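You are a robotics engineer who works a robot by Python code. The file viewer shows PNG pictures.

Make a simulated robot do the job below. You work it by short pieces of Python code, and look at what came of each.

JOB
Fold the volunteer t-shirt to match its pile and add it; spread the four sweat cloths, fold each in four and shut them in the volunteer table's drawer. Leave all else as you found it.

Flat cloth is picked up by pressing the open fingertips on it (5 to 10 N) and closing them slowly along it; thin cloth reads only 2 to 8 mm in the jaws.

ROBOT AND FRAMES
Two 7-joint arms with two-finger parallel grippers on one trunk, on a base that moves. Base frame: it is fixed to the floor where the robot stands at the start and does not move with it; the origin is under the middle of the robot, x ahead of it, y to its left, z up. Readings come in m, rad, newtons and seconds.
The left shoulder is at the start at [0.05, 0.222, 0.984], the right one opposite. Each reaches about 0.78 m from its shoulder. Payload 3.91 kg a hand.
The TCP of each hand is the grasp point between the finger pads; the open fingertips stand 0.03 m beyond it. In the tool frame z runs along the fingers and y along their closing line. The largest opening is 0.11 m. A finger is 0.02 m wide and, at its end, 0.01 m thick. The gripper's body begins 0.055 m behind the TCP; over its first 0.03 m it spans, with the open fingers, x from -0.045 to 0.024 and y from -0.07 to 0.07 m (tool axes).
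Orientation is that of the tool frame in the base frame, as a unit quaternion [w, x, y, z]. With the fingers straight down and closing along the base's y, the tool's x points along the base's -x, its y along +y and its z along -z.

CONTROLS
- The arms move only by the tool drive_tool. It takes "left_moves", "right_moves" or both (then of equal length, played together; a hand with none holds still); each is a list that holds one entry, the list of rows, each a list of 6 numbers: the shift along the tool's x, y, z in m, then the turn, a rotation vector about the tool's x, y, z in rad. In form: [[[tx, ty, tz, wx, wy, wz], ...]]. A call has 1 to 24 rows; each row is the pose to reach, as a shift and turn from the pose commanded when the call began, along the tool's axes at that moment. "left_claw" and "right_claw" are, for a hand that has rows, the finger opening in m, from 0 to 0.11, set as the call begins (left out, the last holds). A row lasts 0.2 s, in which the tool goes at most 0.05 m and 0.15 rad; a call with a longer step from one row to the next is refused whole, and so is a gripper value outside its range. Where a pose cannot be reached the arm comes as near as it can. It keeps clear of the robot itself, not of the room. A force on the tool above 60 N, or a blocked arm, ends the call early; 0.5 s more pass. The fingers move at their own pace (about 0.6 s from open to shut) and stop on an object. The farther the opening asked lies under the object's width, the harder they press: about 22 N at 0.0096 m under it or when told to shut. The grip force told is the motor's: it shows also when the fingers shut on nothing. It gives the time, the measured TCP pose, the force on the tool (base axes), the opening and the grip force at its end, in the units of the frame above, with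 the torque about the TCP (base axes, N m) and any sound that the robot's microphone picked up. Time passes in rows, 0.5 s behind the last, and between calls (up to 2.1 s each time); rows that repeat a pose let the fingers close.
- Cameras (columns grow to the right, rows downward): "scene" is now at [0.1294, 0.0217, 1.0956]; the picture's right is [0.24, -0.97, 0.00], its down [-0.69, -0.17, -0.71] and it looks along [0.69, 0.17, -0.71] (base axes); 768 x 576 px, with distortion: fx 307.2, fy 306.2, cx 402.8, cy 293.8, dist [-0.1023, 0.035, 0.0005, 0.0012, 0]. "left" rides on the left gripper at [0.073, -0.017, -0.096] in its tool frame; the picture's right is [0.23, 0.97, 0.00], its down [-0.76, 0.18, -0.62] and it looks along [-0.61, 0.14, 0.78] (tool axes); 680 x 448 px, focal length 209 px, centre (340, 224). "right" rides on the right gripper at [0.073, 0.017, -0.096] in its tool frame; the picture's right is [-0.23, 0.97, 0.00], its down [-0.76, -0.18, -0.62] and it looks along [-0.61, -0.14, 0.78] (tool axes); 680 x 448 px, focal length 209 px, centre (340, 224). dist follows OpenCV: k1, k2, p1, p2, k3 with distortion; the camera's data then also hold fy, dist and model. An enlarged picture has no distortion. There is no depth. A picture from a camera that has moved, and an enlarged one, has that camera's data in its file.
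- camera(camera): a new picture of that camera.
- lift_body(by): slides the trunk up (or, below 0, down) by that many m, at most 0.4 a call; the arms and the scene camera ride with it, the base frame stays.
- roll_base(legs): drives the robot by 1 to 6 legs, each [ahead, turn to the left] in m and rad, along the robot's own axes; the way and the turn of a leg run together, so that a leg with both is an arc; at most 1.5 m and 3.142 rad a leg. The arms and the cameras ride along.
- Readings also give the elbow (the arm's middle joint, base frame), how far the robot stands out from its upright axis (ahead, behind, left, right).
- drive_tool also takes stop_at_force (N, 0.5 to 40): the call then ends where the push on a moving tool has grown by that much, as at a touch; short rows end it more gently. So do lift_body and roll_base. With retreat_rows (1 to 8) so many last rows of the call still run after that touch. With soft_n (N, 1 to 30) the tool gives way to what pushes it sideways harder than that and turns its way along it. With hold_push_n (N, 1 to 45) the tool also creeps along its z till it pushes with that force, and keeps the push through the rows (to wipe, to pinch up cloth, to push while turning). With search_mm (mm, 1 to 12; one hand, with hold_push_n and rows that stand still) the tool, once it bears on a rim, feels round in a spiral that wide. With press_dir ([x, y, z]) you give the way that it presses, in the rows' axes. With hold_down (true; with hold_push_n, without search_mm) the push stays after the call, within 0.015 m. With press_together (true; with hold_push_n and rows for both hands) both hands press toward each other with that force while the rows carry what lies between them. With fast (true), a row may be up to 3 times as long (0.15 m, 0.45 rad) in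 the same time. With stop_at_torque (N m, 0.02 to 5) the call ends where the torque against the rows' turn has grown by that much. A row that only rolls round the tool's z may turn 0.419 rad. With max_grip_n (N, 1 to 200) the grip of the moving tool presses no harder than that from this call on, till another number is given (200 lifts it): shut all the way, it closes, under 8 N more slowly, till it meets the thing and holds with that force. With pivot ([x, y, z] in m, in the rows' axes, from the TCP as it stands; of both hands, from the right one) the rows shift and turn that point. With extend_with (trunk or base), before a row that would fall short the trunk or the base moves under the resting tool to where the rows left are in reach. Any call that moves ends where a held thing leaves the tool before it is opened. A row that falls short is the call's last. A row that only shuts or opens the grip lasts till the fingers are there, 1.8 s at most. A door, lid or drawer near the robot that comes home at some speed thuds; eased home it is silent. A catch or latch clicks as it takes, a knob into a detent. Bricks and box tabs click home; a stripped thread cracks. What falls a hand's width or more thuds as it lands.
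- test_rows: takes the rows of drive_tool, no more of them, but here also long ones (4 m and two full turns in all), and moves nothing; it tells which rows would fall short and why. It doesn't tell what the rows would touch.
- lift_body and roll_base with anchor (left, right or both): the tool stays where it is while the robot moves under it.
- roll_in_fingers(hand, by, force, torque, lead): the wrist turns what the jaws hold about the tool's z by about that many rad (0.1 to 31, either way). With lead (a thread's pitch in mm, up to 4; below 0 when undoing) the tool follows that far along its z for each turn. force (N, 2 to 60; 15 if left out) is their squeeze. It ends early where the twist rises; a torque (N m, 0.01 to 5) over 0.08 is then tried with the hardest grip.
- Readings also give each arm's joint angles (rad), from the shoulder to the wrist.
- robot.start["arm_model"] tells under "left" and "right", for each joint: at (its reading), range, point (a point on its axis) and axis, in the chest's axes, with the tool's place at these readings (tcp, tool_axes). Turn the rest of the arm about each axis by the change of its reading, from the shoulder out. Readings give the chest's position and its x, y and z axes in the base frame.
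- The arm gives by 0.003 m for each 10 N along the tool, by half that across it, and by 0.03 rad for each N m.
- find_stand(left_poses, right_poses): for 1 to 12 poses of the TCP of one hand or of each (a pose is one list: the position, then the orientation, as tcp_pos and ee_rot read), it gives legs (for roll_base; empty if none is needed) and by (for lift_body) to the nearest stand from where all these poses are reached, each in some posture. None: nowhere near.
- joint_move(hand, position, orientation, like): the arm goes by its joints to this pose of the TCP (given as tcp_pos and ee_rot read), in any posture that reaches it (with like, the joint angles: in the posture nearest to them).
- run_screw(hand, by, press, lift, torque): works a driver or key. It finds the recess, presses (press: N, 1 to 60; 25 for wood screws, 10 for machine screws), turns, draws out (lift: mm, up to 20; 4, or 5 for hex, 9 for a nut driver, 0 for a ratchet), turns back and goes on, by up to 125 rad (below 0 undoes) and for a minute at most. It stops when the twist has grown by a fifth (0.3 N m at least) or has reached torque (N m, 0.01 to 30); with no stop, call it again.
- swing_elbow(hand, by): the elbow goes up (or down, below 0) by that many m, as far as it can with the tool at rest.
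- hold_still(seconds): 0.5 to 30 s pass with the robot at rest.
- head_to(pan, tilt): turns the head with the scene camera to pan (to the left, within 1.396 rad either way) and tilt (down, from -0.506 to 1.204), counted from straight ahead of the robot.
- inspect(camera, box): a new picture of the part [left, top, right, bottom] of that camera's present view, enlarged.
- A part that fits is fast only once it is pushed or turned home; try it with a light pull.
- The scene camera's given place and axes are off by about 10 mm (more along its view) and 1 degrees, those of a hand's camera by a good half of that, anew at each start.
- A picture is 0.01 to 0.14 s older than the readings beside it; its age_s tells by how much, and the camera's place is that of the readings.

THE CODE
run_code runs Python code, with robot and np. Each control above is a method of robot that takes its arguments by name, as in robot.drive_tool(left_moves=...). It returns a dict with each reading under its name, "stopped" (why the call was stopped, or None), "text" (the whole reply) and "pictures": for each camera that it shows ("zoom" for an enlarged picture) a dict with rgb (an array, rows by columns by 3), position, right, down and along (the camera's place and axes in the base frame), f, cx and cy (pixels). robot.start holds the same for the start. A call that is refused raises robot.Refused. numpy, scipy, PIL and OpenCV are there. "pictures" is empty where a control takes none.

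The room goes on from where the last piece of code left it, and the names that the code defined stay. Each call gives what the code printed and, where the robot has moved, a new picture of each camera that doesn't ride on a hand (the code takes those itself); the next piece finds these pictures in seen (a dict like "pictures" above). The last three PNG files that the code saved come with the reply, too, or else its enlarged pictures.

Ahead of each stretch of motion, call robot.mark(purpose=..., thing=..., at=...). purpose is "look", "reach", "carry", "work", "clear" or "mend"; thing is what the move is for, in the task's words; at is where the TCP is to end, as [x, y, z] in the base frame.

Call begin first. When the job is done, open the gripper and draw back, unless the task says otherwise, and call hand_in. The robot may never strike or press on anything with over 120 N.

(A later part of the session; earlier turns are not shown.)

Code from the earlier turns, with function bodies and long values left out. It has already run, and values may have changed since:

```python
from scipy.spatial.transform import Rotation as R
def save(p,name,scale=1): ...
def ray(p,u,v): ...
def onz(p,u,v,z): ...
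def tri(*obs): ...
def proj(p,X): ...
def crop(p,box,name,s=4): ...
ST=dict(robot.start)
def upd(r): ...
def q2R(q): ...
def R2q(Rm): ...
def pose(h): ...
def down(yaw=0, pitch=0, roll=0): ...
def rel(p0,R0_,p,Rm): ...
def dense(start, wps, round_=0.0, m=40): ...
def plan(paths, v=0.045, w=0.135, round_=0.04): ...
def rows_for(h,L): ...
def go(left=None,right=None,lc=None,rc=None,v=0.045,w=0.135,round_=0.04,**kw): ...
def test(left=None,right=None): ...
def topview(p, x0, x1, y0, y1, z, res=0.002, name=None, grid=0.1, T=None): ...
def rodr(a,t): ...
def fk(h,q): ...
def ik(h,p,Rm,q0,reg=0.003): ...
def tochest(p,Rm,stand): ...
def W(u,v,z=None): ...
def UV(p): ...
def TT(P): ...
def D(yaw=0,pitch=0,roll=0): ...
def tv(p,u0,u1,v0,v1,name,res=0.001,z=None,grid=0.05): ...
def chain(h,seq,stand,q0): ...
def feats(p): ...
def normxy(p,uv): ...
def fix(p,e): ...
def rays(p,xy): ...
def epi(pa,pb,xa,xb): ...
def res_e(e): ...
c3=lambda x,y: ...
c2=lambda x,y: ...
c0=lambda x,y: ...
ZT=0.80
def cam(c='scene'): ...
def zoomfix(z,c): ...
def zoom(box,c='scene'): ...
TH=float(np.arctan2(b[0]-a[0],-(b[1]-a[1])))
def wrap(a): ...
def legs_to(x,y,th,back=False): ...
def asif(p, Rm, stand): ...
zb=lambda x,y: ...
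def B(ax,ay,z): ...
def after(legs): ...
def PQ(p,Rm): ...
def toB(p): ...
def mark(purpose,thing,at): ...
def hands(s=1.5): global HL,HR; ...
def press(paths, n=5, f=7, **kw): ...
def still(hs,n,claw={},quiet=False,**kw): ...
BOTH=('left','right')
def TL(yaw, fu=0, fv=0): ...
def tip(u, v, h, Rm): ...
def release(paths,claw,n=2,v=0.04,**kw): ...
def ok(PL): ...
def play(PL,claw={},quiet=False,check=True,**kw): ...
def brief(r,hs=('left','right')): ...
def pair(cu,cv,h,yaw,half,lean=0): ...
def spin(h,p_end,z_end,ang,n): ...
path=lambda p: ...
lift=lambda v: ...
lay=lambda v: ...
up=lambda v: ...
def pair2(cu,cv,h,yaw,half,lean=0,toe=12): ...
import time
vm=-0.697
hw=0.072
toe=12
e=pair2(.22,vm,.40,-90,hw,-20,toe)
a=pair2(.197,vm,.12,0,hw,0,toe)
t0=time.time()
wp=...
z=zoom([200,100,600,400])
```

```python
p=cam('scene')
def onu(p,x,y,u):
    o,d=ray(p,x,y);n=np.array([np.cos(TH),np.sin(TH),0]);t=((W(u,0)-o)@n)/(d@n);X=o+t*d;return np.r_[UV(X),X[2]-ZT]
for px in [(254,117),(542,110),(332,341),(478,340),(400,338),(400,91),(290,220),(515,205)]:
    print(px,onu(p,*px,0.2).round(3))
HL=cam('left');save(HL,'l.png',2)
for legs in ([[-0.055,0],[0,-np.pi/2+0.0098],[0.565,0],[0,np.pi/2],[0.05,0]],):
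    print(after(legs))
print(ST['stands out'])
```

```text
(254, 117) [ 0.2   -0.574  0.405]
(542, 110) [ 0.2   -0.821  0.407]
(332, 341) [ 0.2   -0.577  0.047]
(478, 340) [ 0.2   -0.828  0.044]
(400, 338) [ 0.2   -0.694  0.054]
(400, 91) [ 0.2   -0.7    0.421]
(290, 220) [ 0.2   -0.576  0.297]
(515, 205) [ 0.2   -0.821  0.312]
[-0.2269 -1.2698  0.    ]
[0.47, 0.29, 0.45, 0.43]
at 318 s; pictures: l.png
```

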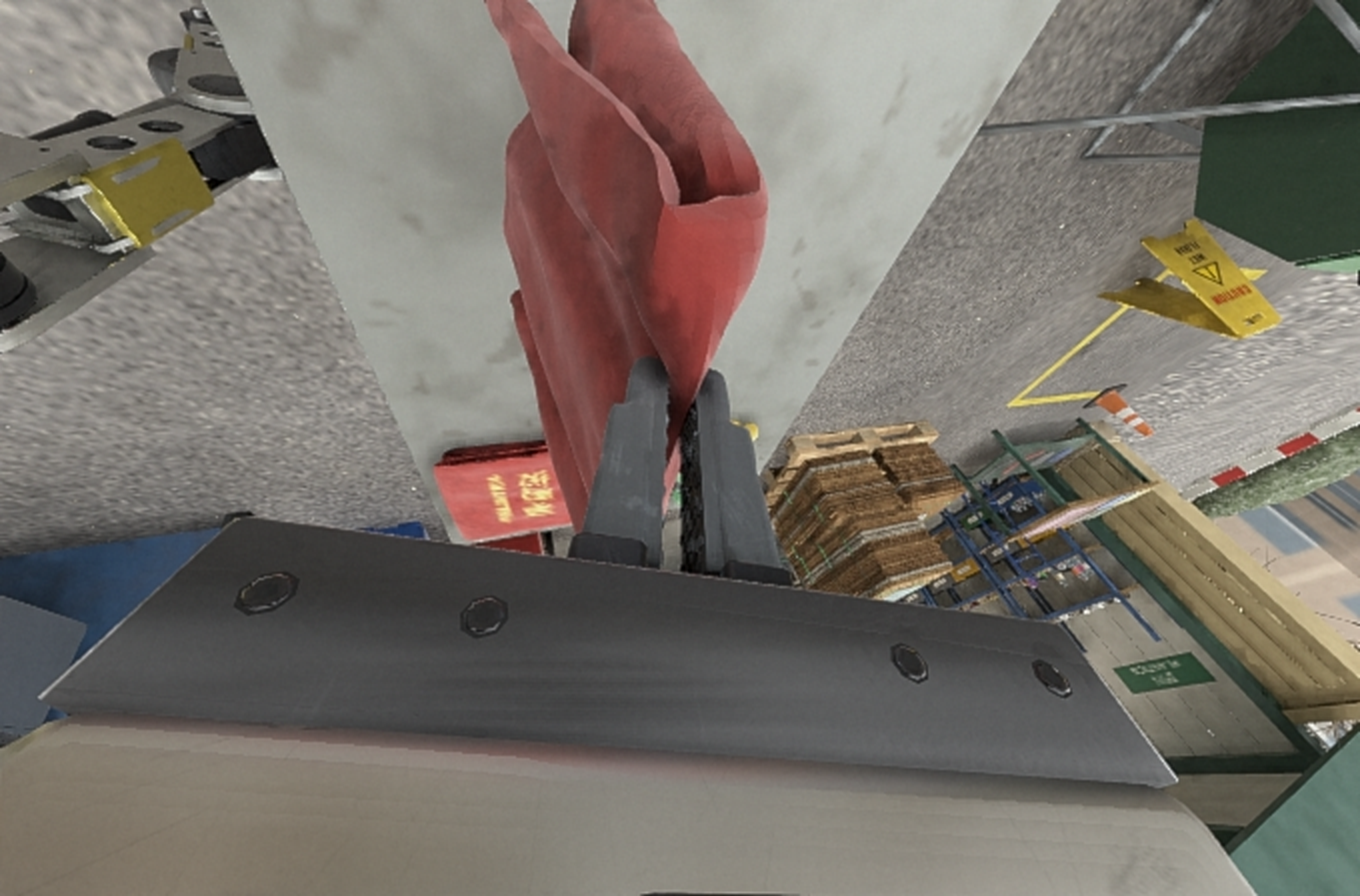

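```python
t0=time.time()
legs=[[-0.055,0],[0,float(-np.pi/2+0.0098)],[0.565,0],[0,float(np.pi/2)],[0.05,0]]
mark('carry','volunteer t-shirt',W(0.215,-1.19,ZT+0.43))
r=upd(robot.roll_base(legs=legs));brief(r)
p=cam('scene');tv(p,-0.05,0.8,-1.6,-0.9,'t.png',z=ZT+0.032)
hands(1)
print(time.time()-t0)
```

```text
t 330.3 stopped: None | base [-0.2107 -1.2651  0.0492] chest z 1.2047
  left tip [ 0.2261 -1.1617] h 0.3995 F [-1.2, 1.2, 2.0] open 0.0062 grip 17.6 q [1.85, 0.61, -1.22, 1.85, 1.66, -1.68, -0.32]
  right tip [ 0.2336 -1.3051] h 0.3995 F [1.0, -0.3, -1.1] open 0.0074 grip 7.3 q [2.12, 0.6, -1.57, 1.82, -1.31, 1.44, -0.35]
356.05534839630127
at 333 s; pictures: scene, t.png, h.png
```

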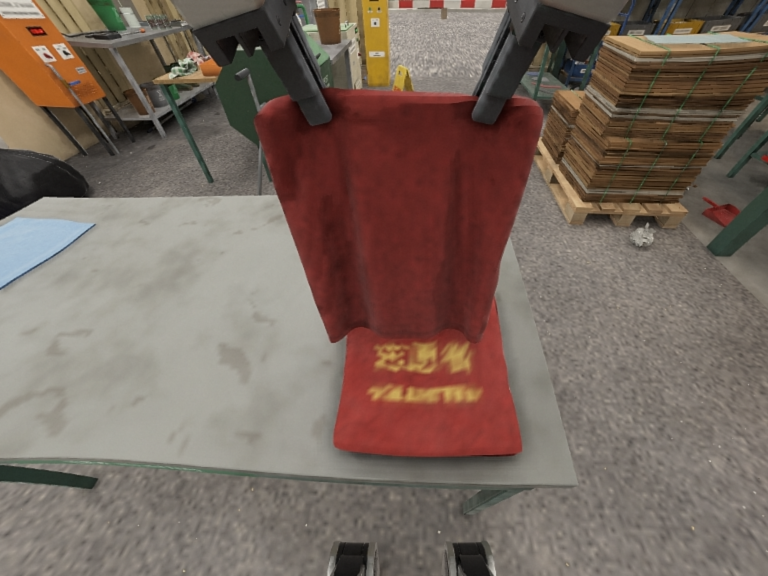

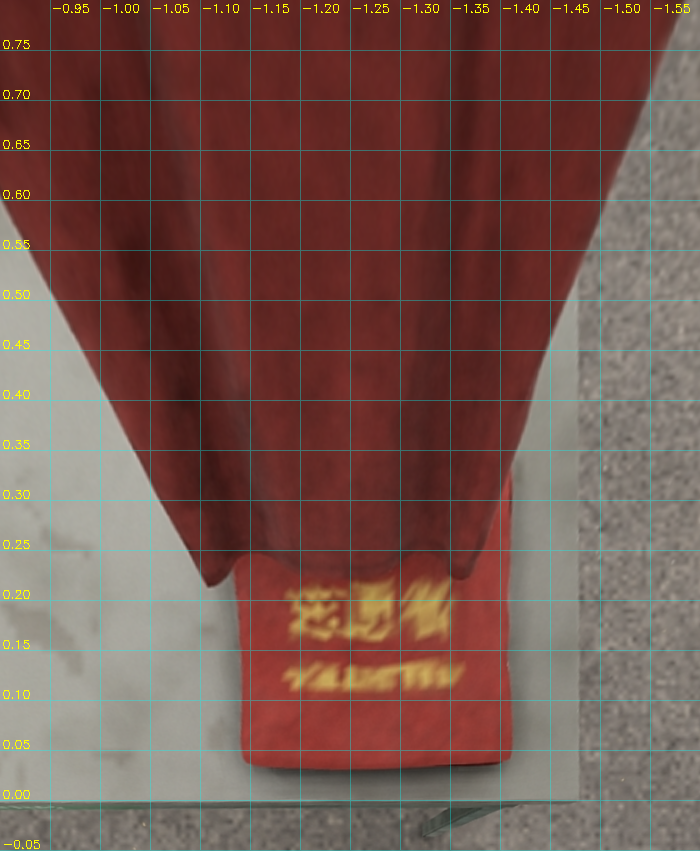

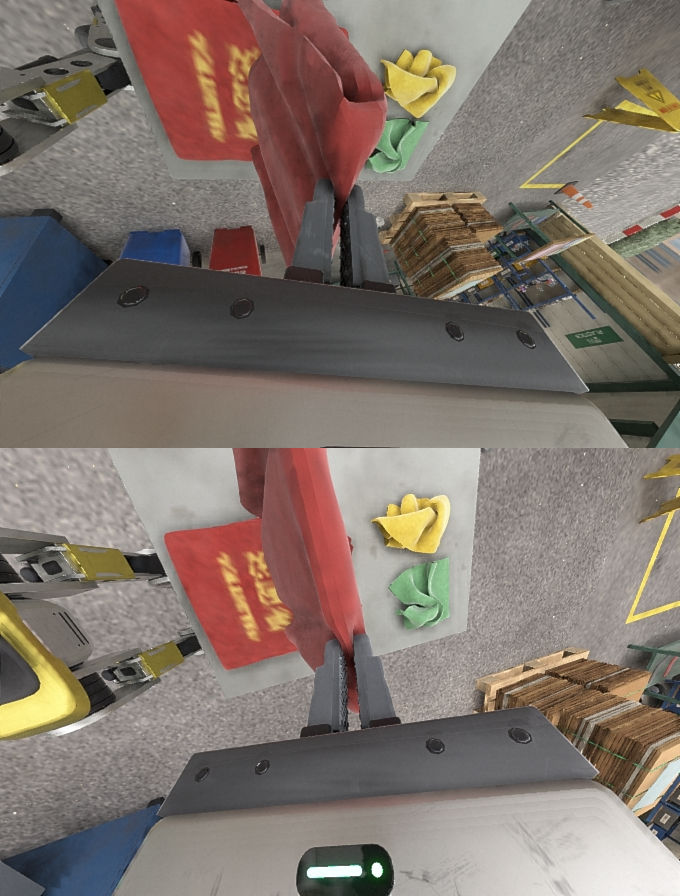

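```python
vc=-1.276
def laywp(L): return [pair2(u,vc,h,-90,hw,l,toe) for u,h,l in L]
L1=[(.36,.40,-26),(.43,.385,-30),(.428,.358,-30),(.39,.328,-30),(.235,.187,-28),(.10,.078,-24),(.057,.055,-20)]
wp=laywp(L1)
PL=plan({'left':[w[0] for w in wp],'right':[w[1] for w in wp]},v=0.024)
print(len(PL['left']))
try: ok(PL);print('ok')
except Exception as e: print(e)
for l in(-15,-20,-24):
    w=laywp([(.3,.3,-25),(.057,.055,l)]);print(l,test([x[0] for x in w],[x[1] for x in w]))
```

```text
30
ok
-15 every row is in reach
-20 right hand would fall short: row 2 (row 2: joint 4 at its end (1 is at the shoulder); short by 0.025 m and 0.0 rad; the last pose is in reach with the trunk moved by -0.3 m; with extend_with the robot looks for a place from which the rows are in reach)
-24 right hand would fall short: row 2 (row 2: joint 4 at its end (1 is at the shoulder); short by 0.074 m and 0.0 rad; the last pose is in reach with the trunk moved by -0.35 m; with extend_with the robot looks for a place from which the rows are in reach)
at 334 s; pictures: scene
```

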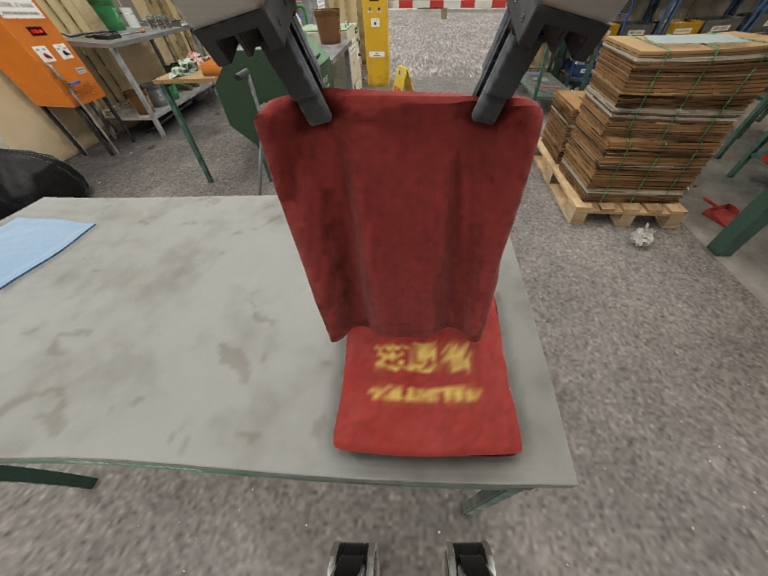

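```python
t0=time.time()
L1=[(.36,.40,-26),(.43,.385,-30),(.428,.358,-30),(.39,.328,-30),(.235,.187,-27)]
wp=laywp(L1)
mark('carry','volunteer t-shirt',laywp([(.057,.055,-18)])[0][0][0])
r=go([w[0] for w in wp],[w[1] for w in wp],v=0.023)
hands(1)
for l in(-15,-18,-20,-24):
    w=laywp([(.1,.078,min(-22,l)),(.057,.055,l)]);PL=plan({'left':[x[0] for x in w],'right':[x[1] for x in w]},v=0.022)
    try: ok(PL);print(l,'ok')
    except Exception as e: print(l,e)
print(time.time()-t0)
```

```text
t 338.5 stopped: None | base [-0.2105 -1.265   0.0492] chest z 1.2055
  left tip [ 0.2356 -1.2037] h 0.1873 F [0.4, -0.8, 2.6] open 0.0062 grip 17.8 q [1.45, 0.6, -1.54, 2.08, 1.03, -1.31, -0.14]
  right tip [ 0.2353 -1.3485] h 0.1867 F [2.5, 2.5, 0.5] open 0.0074 grip 8.5 q [1.75, 0.79, -1.87, 2.2, -2.05, 1.11, -0.02]
-15 ok
-18 ok
-20 right hand would fall short: row 10 (row 10: joint 4 at its end (1 is at the shoulder); short by 0.007 m and 0.0 rad; the last pose is in reach with the trunk moved by -0.3 m; with extend_with the robot looks for a place from which the rows are in reach)
-24 right hand would fall short: row 10, 11 (row 10: joint 4 at its end (1 is at the shoulder); short by 0.007 m and 0.0 rad; the last pose is in reach with the trunk moved by -0.35 m; with extend_with the robot looks for a place from which the rows are in reach)
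135.88717770576477
at 339 s; pictures: scene, h.png
```

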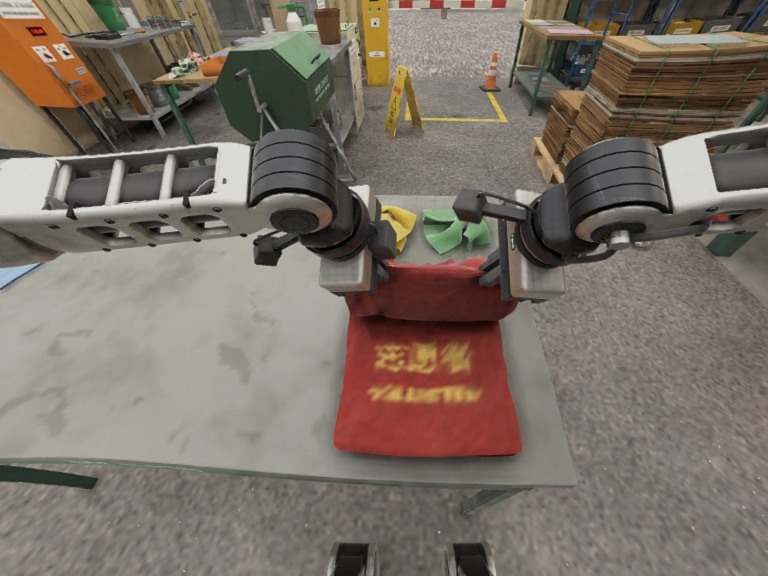

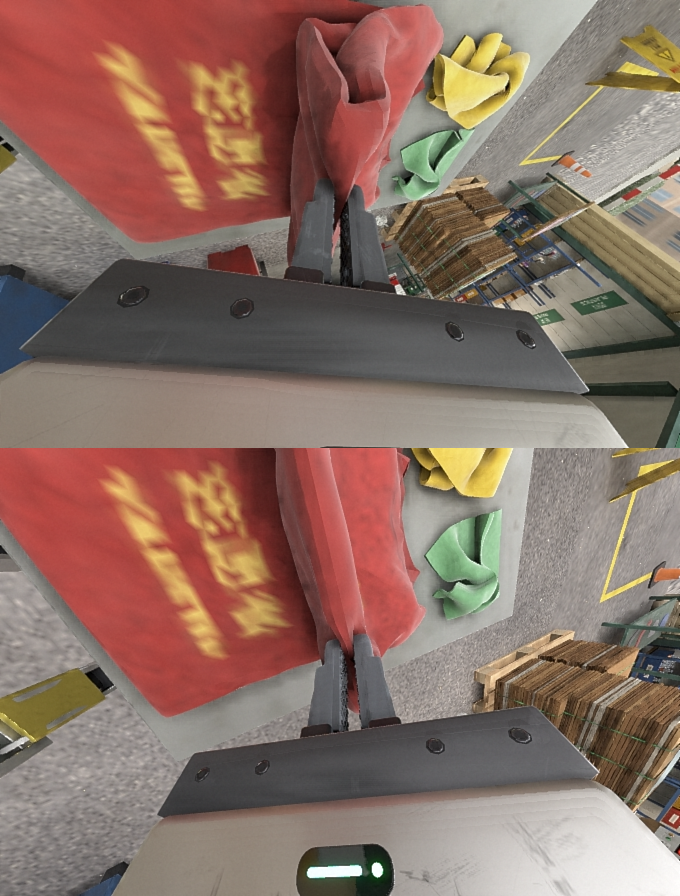

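```python
t0=time.time()
w=laywp([(.1,.080,-22),(.057,.056,-18)])
r=go([x[0] for x in w],[x[1] for x in w],v=0.022)
hands(1)
p=cam('scene');tv(p,-0.05,0.8,-1.6,-0.9,'t.png',z=ZT+0.048)
print(time.time()-t0)
```

```text
t 341.4 stopped: None | base [-0.2105 -1.265   0.0492] chest z 1.2053
  left tip [ 0.0567 -1.2047] h 0.0567 F [2.5, 0.4, 3.2] open 0.0066 grip 18.7 q [1.1, 0.6, -1.83, 2.41, 0.56, -1.42, 0.26]
  right tip [ 0.057  -1.3477] h 0.0566 F [0.9, 1.4, 0.5] open 0.0078 grip 8.2 q [1.33, 0.72, -2.11, 2.51, -2.64, 1.28, 0.46]
74.39245271682739
at 342 s; pictures: scene, h.png, t.png
```

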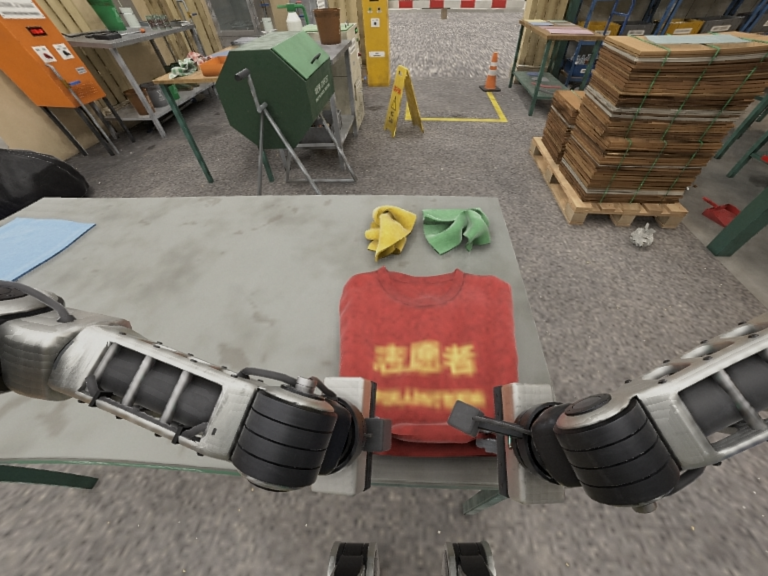

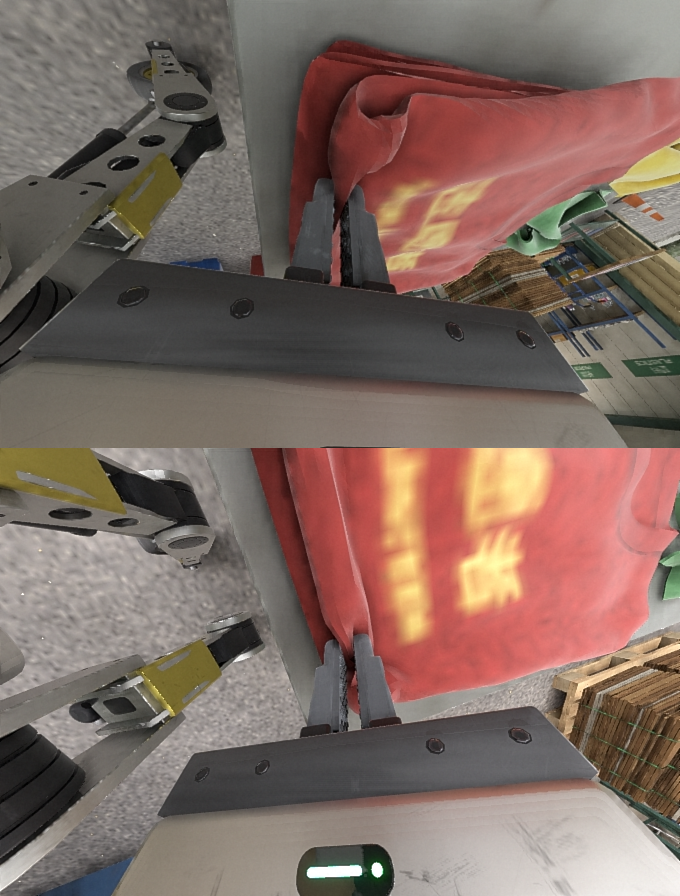

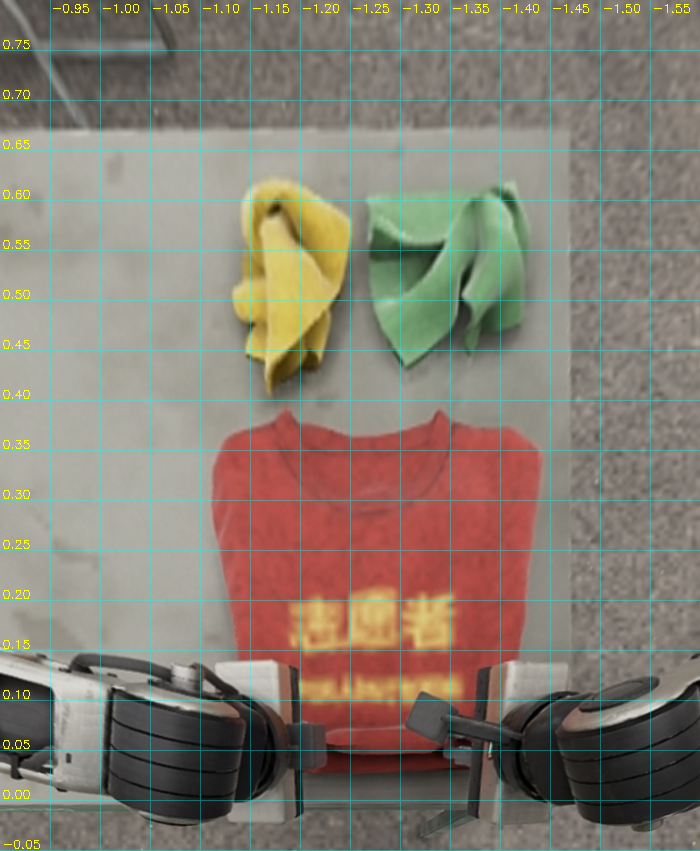

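```python
z=zoom([320,250,540,415]);save(z,'z.png',1.5)
zl=zoom([300,0,680,250],'left');save(zl,'zl.png',1.5)
zr=zoom([330,0,680,270],'right');save(zr,'zr.png',1.5)
```

```text
at 342 s; pictures: z.png, zl.png, zr.png
```

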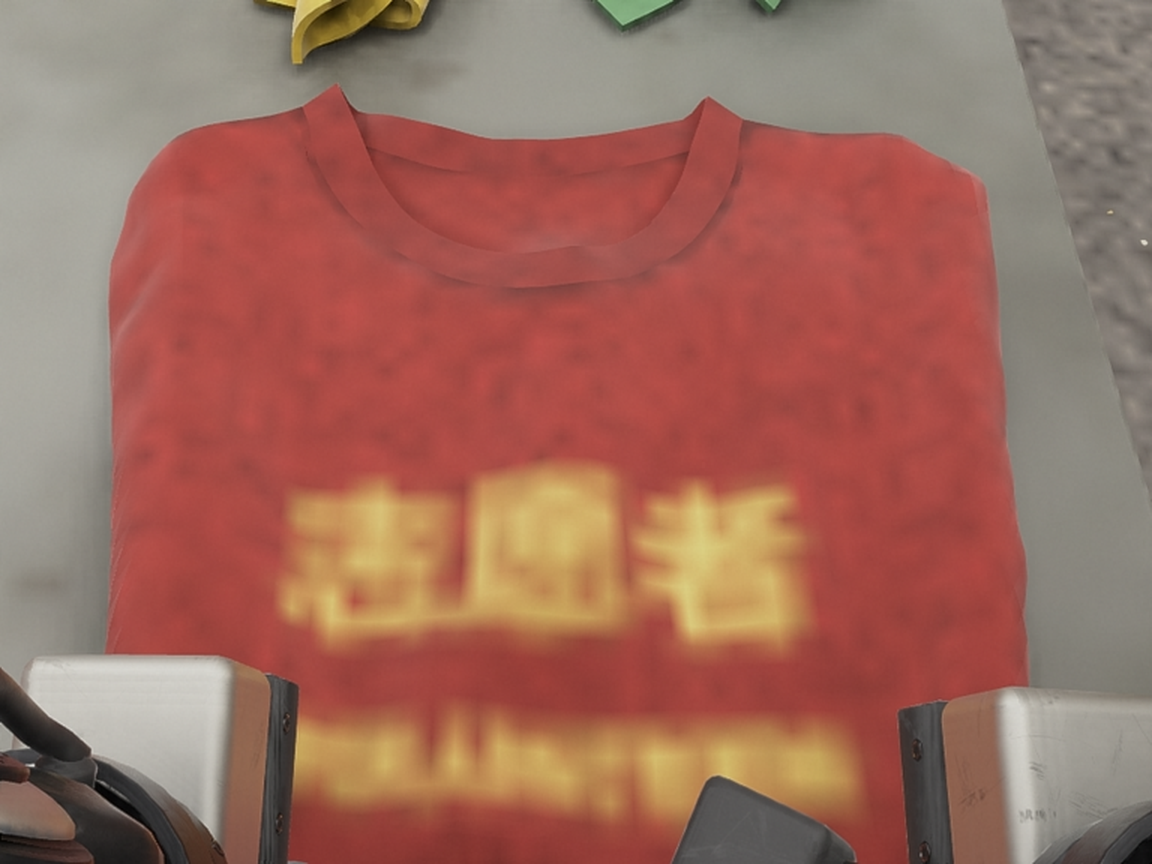

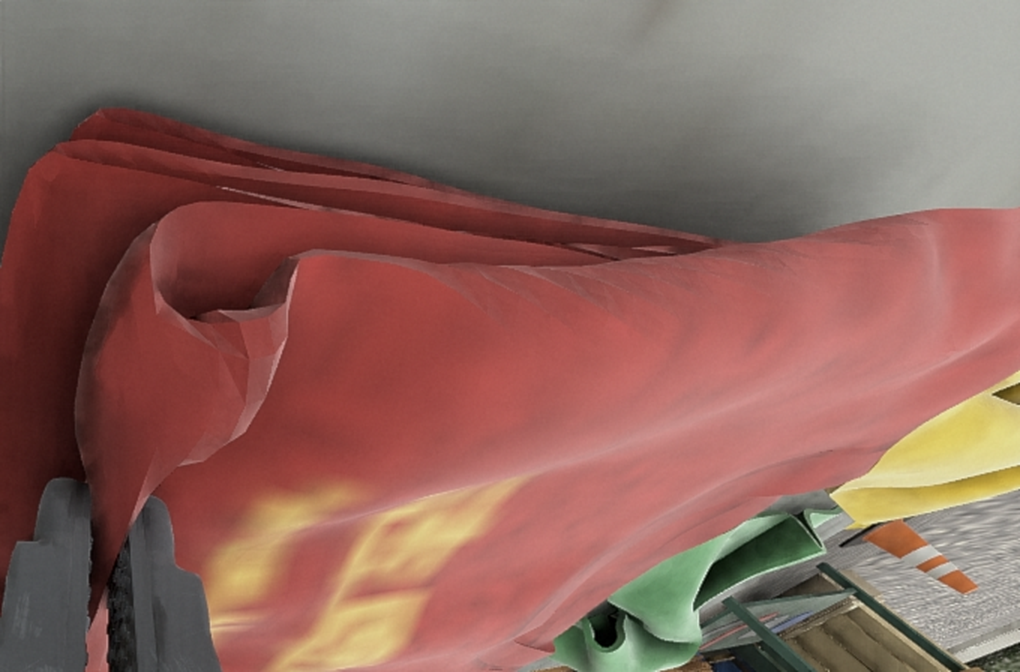

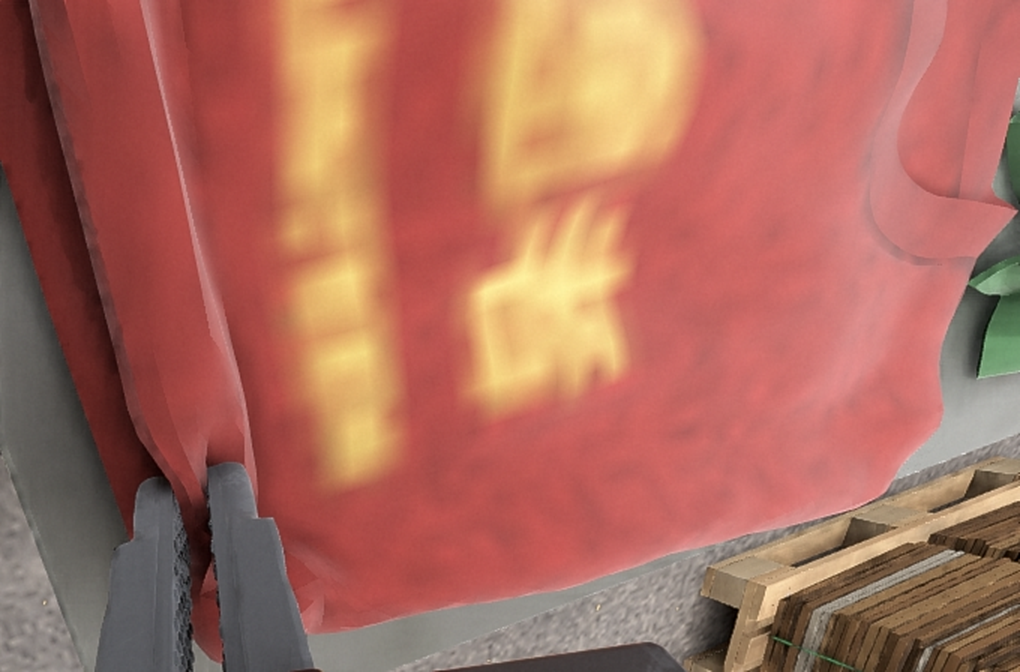

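```python
t0=time.time()
a=pair2(.052,vc,.075,-90,hw,-13,toe);b=pair2(.06,vc,.115,-90,hw+.01,-10,toe);c=pair2(.285,vc,.10,-90,.205,-5,0)
mark('clear','volunteer t-shirt',c[0][0])
paths={'left':[a[0],b[0],c[0]],'right':[a[1],b[1],c[1]]}
r=release(paths,0.03,n=2,v=0.04)
hands(1)
p=cam('scene');tv(p,-0.05,0.8,-1.6,-0.9,'t.png',z=ZT+0.052)
print(time.time()-t0)
```

```text
Traceback (most recent call last):
  File "code90", line 5, in <module>
    r=release(paths,0.03,n=2,v=0.04)
  File "code27", line 4, in release
    return play(PL,{h:claw for h in PL},**kw)
  File "code28", line 8, in play
    if check: ok(PL)
              ~~^^^^
  File "code28", line 5, in ok
    if 'every row is in reach' not in t: raise RuntimeError(t)
                                         ^^^^^^^^^^^^^^^^^^^^^
RuntimeError: right hand would fall short: row 3, 4 (row 3: joint 4 at its end (1 is at the shoulder); short by 0.033 m and 0.105 rad; another posture of the arm reaches the last pose; with extend_with the robot looks for a place from which the rows are in reach)
at 342 s; pictures: scene
```

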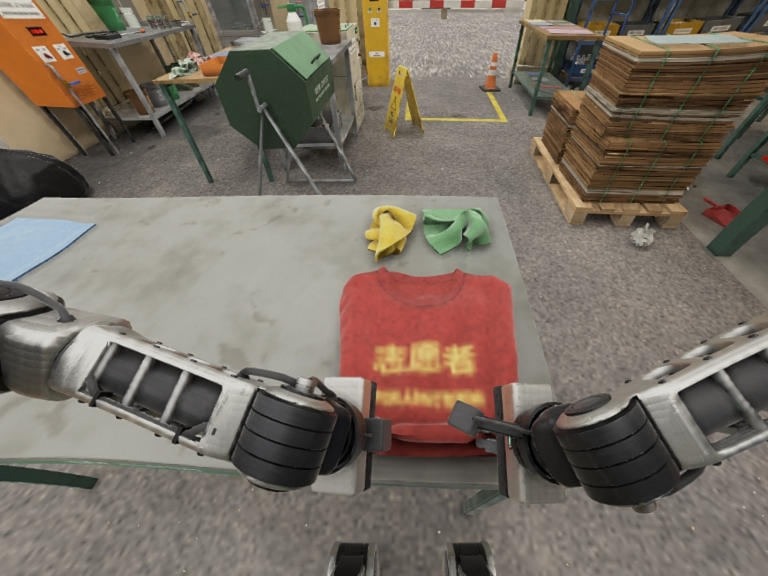

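```python
def chk(paths,v=0.04,n=0):
    PL=plan(paths,v=v)
    for h in PL: PL[h]=[pose(h)]*n+PL[h]
    try: ok(PL);return 'ok %d'%len(PL[h])
    except Exception as e: return str(e)[:170]
c=pair2(.285,vc,.10,-90,.205,-5,0)
for (ua,la,ta,ub,lb,tb) in [(.055,-8,12,.06,0,10),(.056,-10,9,.06,-3,5),(.056,-5,12,.06,5,10),(.058,-10,12,.07,-5,10),(.054,-5,8,.055,3,4)]:
    a=pair2(ua,vc,.078,-90,hw,la,ta);b=pair2(ub,vc,.115,-90,hw+.008,lb,tb)
    print((ua,la,ta,ub,lb,tb),chk({'left':[a[0],b[0],c[0]],'right':[a[1],b[1],c[1]]},n=2))
print([ (j['range']) for j in robot.start['arm_model']['right']['joints']] if 'joints' in robot.start['arm_model']['right'] else robot.start['arm_model']['right'])
```

```text
(0.055, -8, 12, 0.06, 0, 10) ok 11
(0.056, -10, 9, 0.06, -3, 5) ok 11
(0.056, -5, 12, 0.06, 5, 10) ok 12
(0.058, -10, 12, 0.07, -5, 10) ok 11
(0.054, -5, 8, 0.055, 3, 4) ok 12
{'at': [1.60658, 0.39724, -1.3535, 1.99299, -1.44234, 1.76645, -1.52734], 'range': [[-1.15192, 2.96706], [-0.40143, 2.56563], [-2.56563, 2.56563], [0.03491, 2.51327], [-2.86234, 2.86234], [-2.00713, 2.00713], [-3.00197, 3.00197]], 'point': [[0.05, -0.1578, 0.0], [0.05, -0.2222, 0.0], [0.1323, -0.2568, 0.0029], [0.3316, -0.3194, 0.0144], [0.3478, -0.2288, 0.0349], [0.3399, -0.0369, 0.0732], [0.3398, -0.0368, 0.0182]], 'axis': [[0.0, -1.0, 0.0], [0.0358, 0.0, -0.9994], [0.9215, -0.387, 0.033], [-0.1184, -0.1989, 0.9729], [-0.0402, 0.9799, 0.1954], [-0.9991, -0.0413, 0.0016], [-0.0017, 0.0009, -1.0]], 'slides': [False, False, False, False, False, False, False], 'tcp': [0.3396, -0.0367, -0.1168], 'tool_axes': [[-1.0, 0.0021, 0.0017], [0.0021, 1.0, 0.0009], [-0.0017, 0.0009, -1.0]]}
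at 342 s; pictures: scene
```

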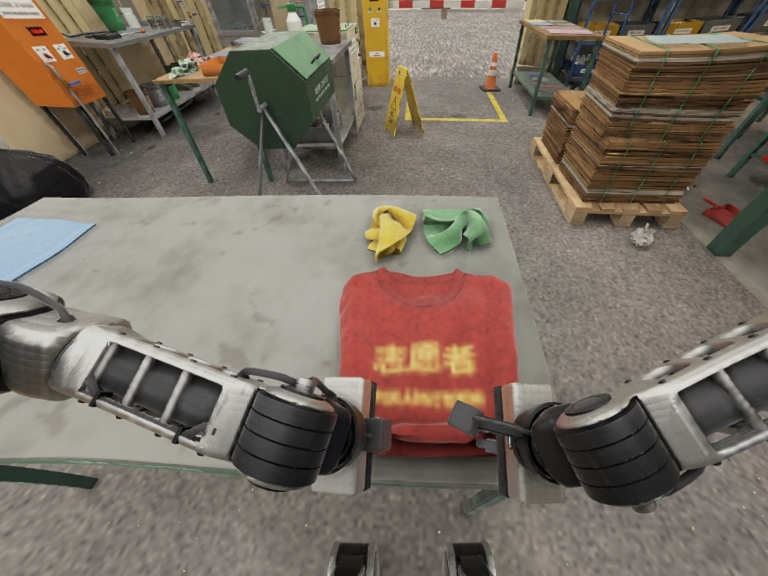

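```python
t0=time.time()
a=pair2(.054,vc,.078,-90,hw,-8,11);b=pair2(.056,vc,.118,-90,hw+.008,0,8)
c=pair2(.285,vc,.105,-90,.205,-5,0)
mark('clear','volunteer t-shirt',c[0][0])
paths={'left':[a[0],b[0],c[0]],'right':[a[1],b[1],c[1]]}
r=release(paths,0.032,n=2,v=0.035)
hands(1)
p=cam('scene');tv(p,-0.05,0.8,-1.6,-0.9,'t.png',z=ZT+0.052)
print(time.time()-t0)
```

```text
t 344.8 stopped: None | base [-0.2105 -1.265   0.0492] chest z 1.2044
  left tip [ 0.2851 -1.0706] h 0.1031 F [-1.3, 0.6, 0.2] open 0.0316 grip 0.1 q [1.38, 0.64, -1.57, 1.54, 1.36, -1.41, -0.7]
  right tip [ 0.2848 -1.4817] h 0.1058 F [0.1, 2.0, 0.9] open 0.032 grip 0.2 q [1.65, 0.83, -1.94, 1.67, -1.62, 1.21, -0.68]
68.87943768501282
at 345 s; pictures: scene, h.png, t.png
```

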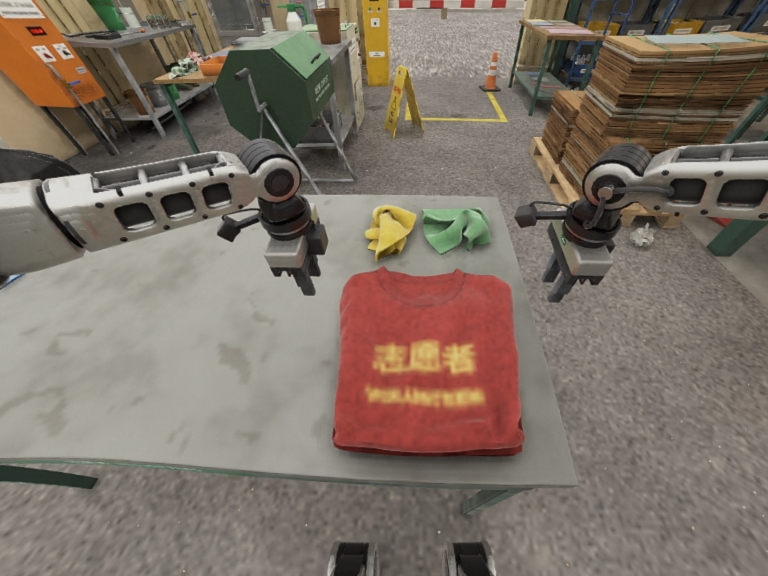

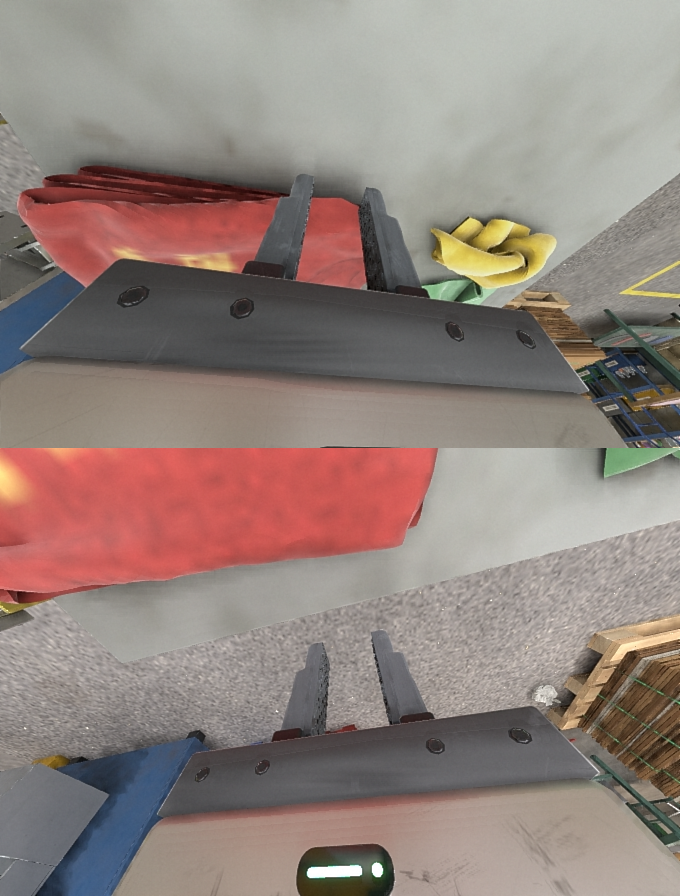

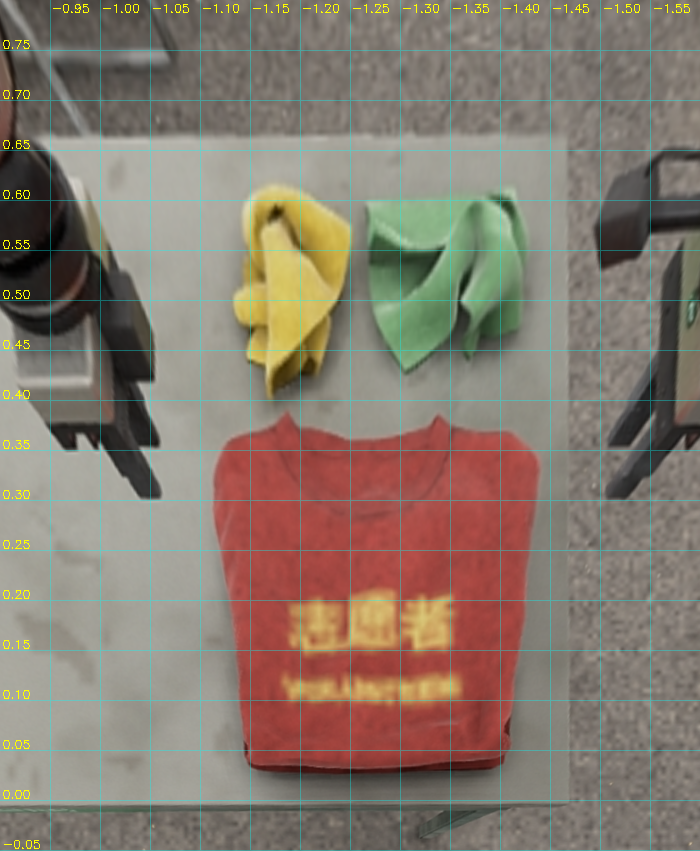

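```python
zl=zoom([0,130,400,300],'left');save(zl,'zl.png',1.6)
zr=zoom([200,0,480,180],'right');save(zr,'zr.png',1.6)
z=zoom([320,250,540,470]);save(z,'z.png',1.6)
print(zl['rgb'].shape,zr['rgb'].shape,z['rgb'].shape)
```

```text
(448, 680, 3) (448, 680, 3) (576, 768, 3)
at 345 s; pictures: zl.png, zr.png, z.png
```

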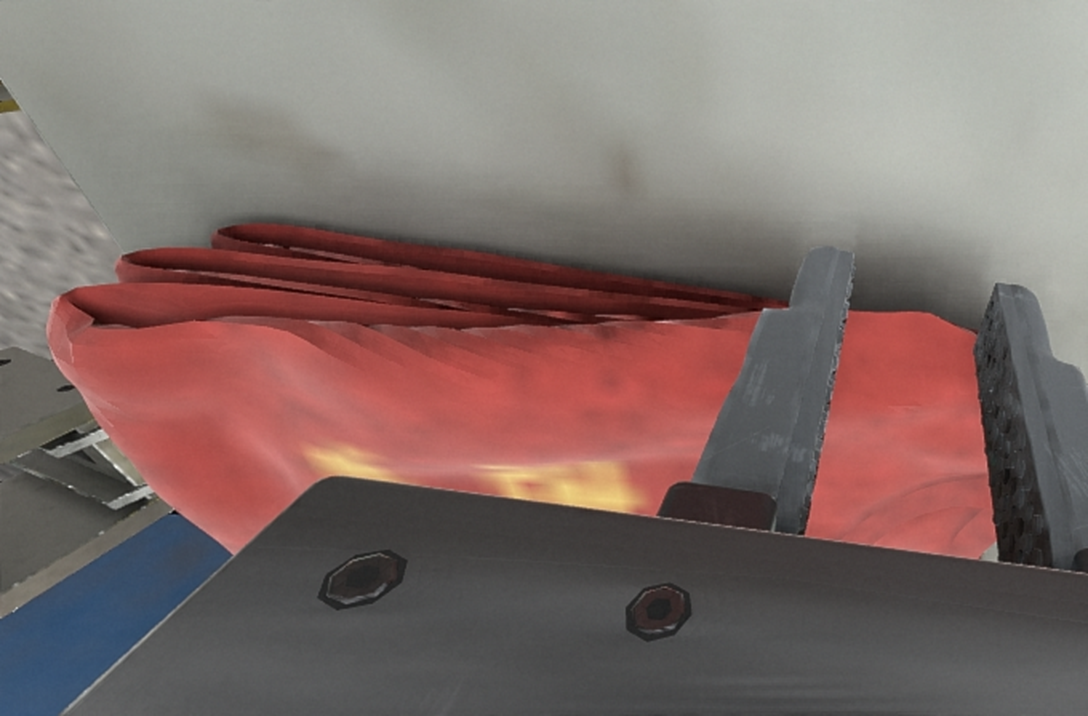

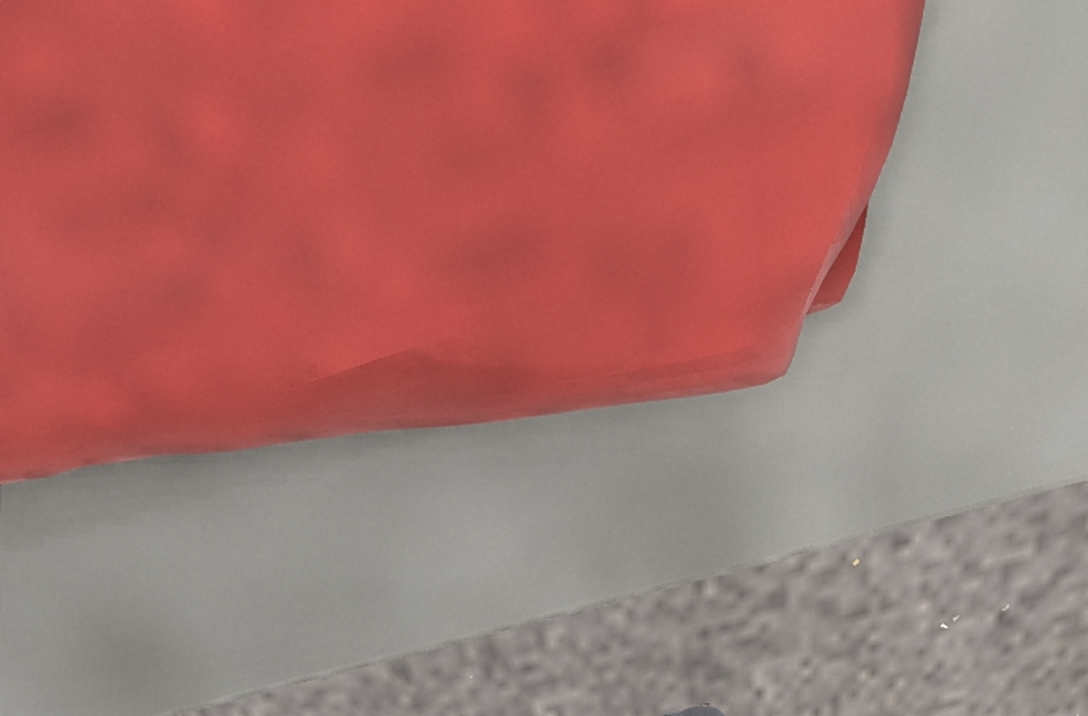

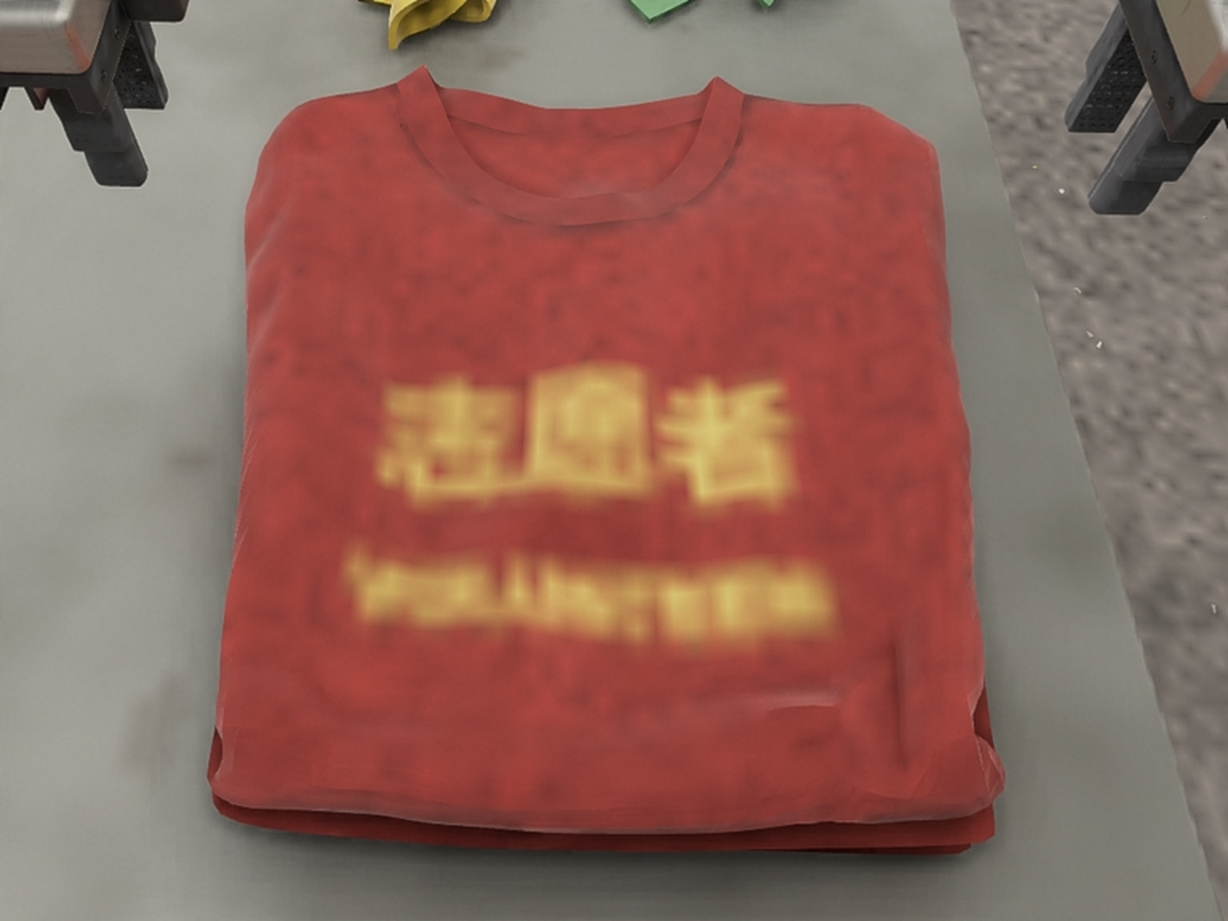

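```python
def T3(*obs):
    x,e=tri(*obs);return np.r_[UV(x),x[2]-ZT].round(4),np.round(e,4)
s=1.6
print('right corner',T3((z,936/s,152/s),(zr,787/s,374/s)))
print('left corner',T3((z,262/s,152/s),(zl,930/s,313/s)))
print('left edge',T3((z,246/s,215/s),(zl,860/s,311/s)))
print('left near',T3((z,217/s,728/s),(zl,95/s,324/s)))
print('left near fold',T3((z,207/s,775/s),(zl,58/s,298/s)))
for px in [(246,215),(243,400),(232,560),(945,230),(960,400),(975,560)]:
    print(px,[UV(onz(z,px[0]/s,px[1]/s,ZT+h)).round(3) for h in(.04,.06)])
```

```text
right corner (array([ 0.3528, -1.4466,  0.0347]), array([0.001, 0.001]))
left corner (array([ 0.3077, -1.1114,  0.0558]), array([0.0122, 0.0122]))
left edge (array([ 0.278 , -1.1118,  0.0532]), array([0.0061, 0.0061]))
left near (array([ 0.0527, -1.146 ,  0.0672]), array([0.0033, 0.0033]))
left near fold (array([ 0.0398, -1.1437,  0.0604]), array([0.0036, 0.0036]))
(246, 215) [array([ 0.295, -1.11 ]), array([ 0.279, -1.117])]
(243, 400) [array([ 0.195, -1.127]), array([ 0.183, -1.133])]
(232, 560) [array([ 0.124, -1.136]), array([ 0.116, -1.141])]
(945, 230) [array([ 0.298, -1.44 ]), array([ 0.282, -1.432])]
(960, 400) [array([ 0.206, -1.429]), array([ 0.194, -1.421])]
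(975, 560) [array([ 0.136, -1.421]), array([ 0.127, -1.414])]
at 345 s; pictures: none, as the robot has not moved
```

```python
t0=time.time()
def P2(vl,vr,hl,hr,uc=.30): 
    Rm=D(-90)*R.from_rotvec([np.radians(-4),0,0])
    return tip(uc-.005,vl,hl,Rm),tip(uc+.003,vr,hr,Rm)
w=[P2(-1.082,-1.472,.03,.024)]
mark('reach','volunteer t-shirt',w[0][0][0])
r=go([x[0] for x in w],[x[1] for x in w],lc=0.07,rc=0.07,v=0.03)
w=[P2(-1.098,-1.456,.03,.024),P2(-1.125,-1.428,.041,.041),P2(-1.152,-1.400,.043,.043)]
mark('work','volunteer t-shirt',w[-1][0][0])
r=go([x[0] for x in w],[x[1] for x in w],v=0.011,round_=0.01)
hands(1)
z=zoom([320,250,540,470]);save(z,'z.png',1.2)
print(time.time()-t0)
```

```text
t 345.8 stopped: None | base [-0.2105 -1.265   0.0492] chest z 1.2048
  left tip [ 0.295 -1.082] h 0.0296 F [-1.3, -0.6, 2.2] open 0.0694 grip 0.0 q [1.27, 0.54, -1.63, 1.38, 1.29, -1.26, -0.72]
  right tip [ 0.303  -1.4711] h 0.0234 F [0.0, 3.3, -0.4] open 0.0698 grip 0.0 q [1.48, 0.68, -1.98, 1.44, -1.65, 1.05, -0.71]
t 347.5 stopped: None | base [-0.2105 -1.2651  0.0492] chest z 1.2047
  left tip [ 0.2954 -1.1522] h 0.0436 F [0.1, -0.3, 1.5] open 0.0694 grip 0.0 q [1.29, 0.37, -1.61, 1.33, 1.28, -1.33, -0.61]
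  right tip [ 0.3035 -1.4011] h 0.0437 F [2.0, -0.5, 0.0] open 0.0694 grip 0.1 q [1.5, 0.53, -1.94, 1.44, -1.65, 1.12, -0.57]
50.65759491920471
at 348 s; pictures: scene, h.png, z.png
```

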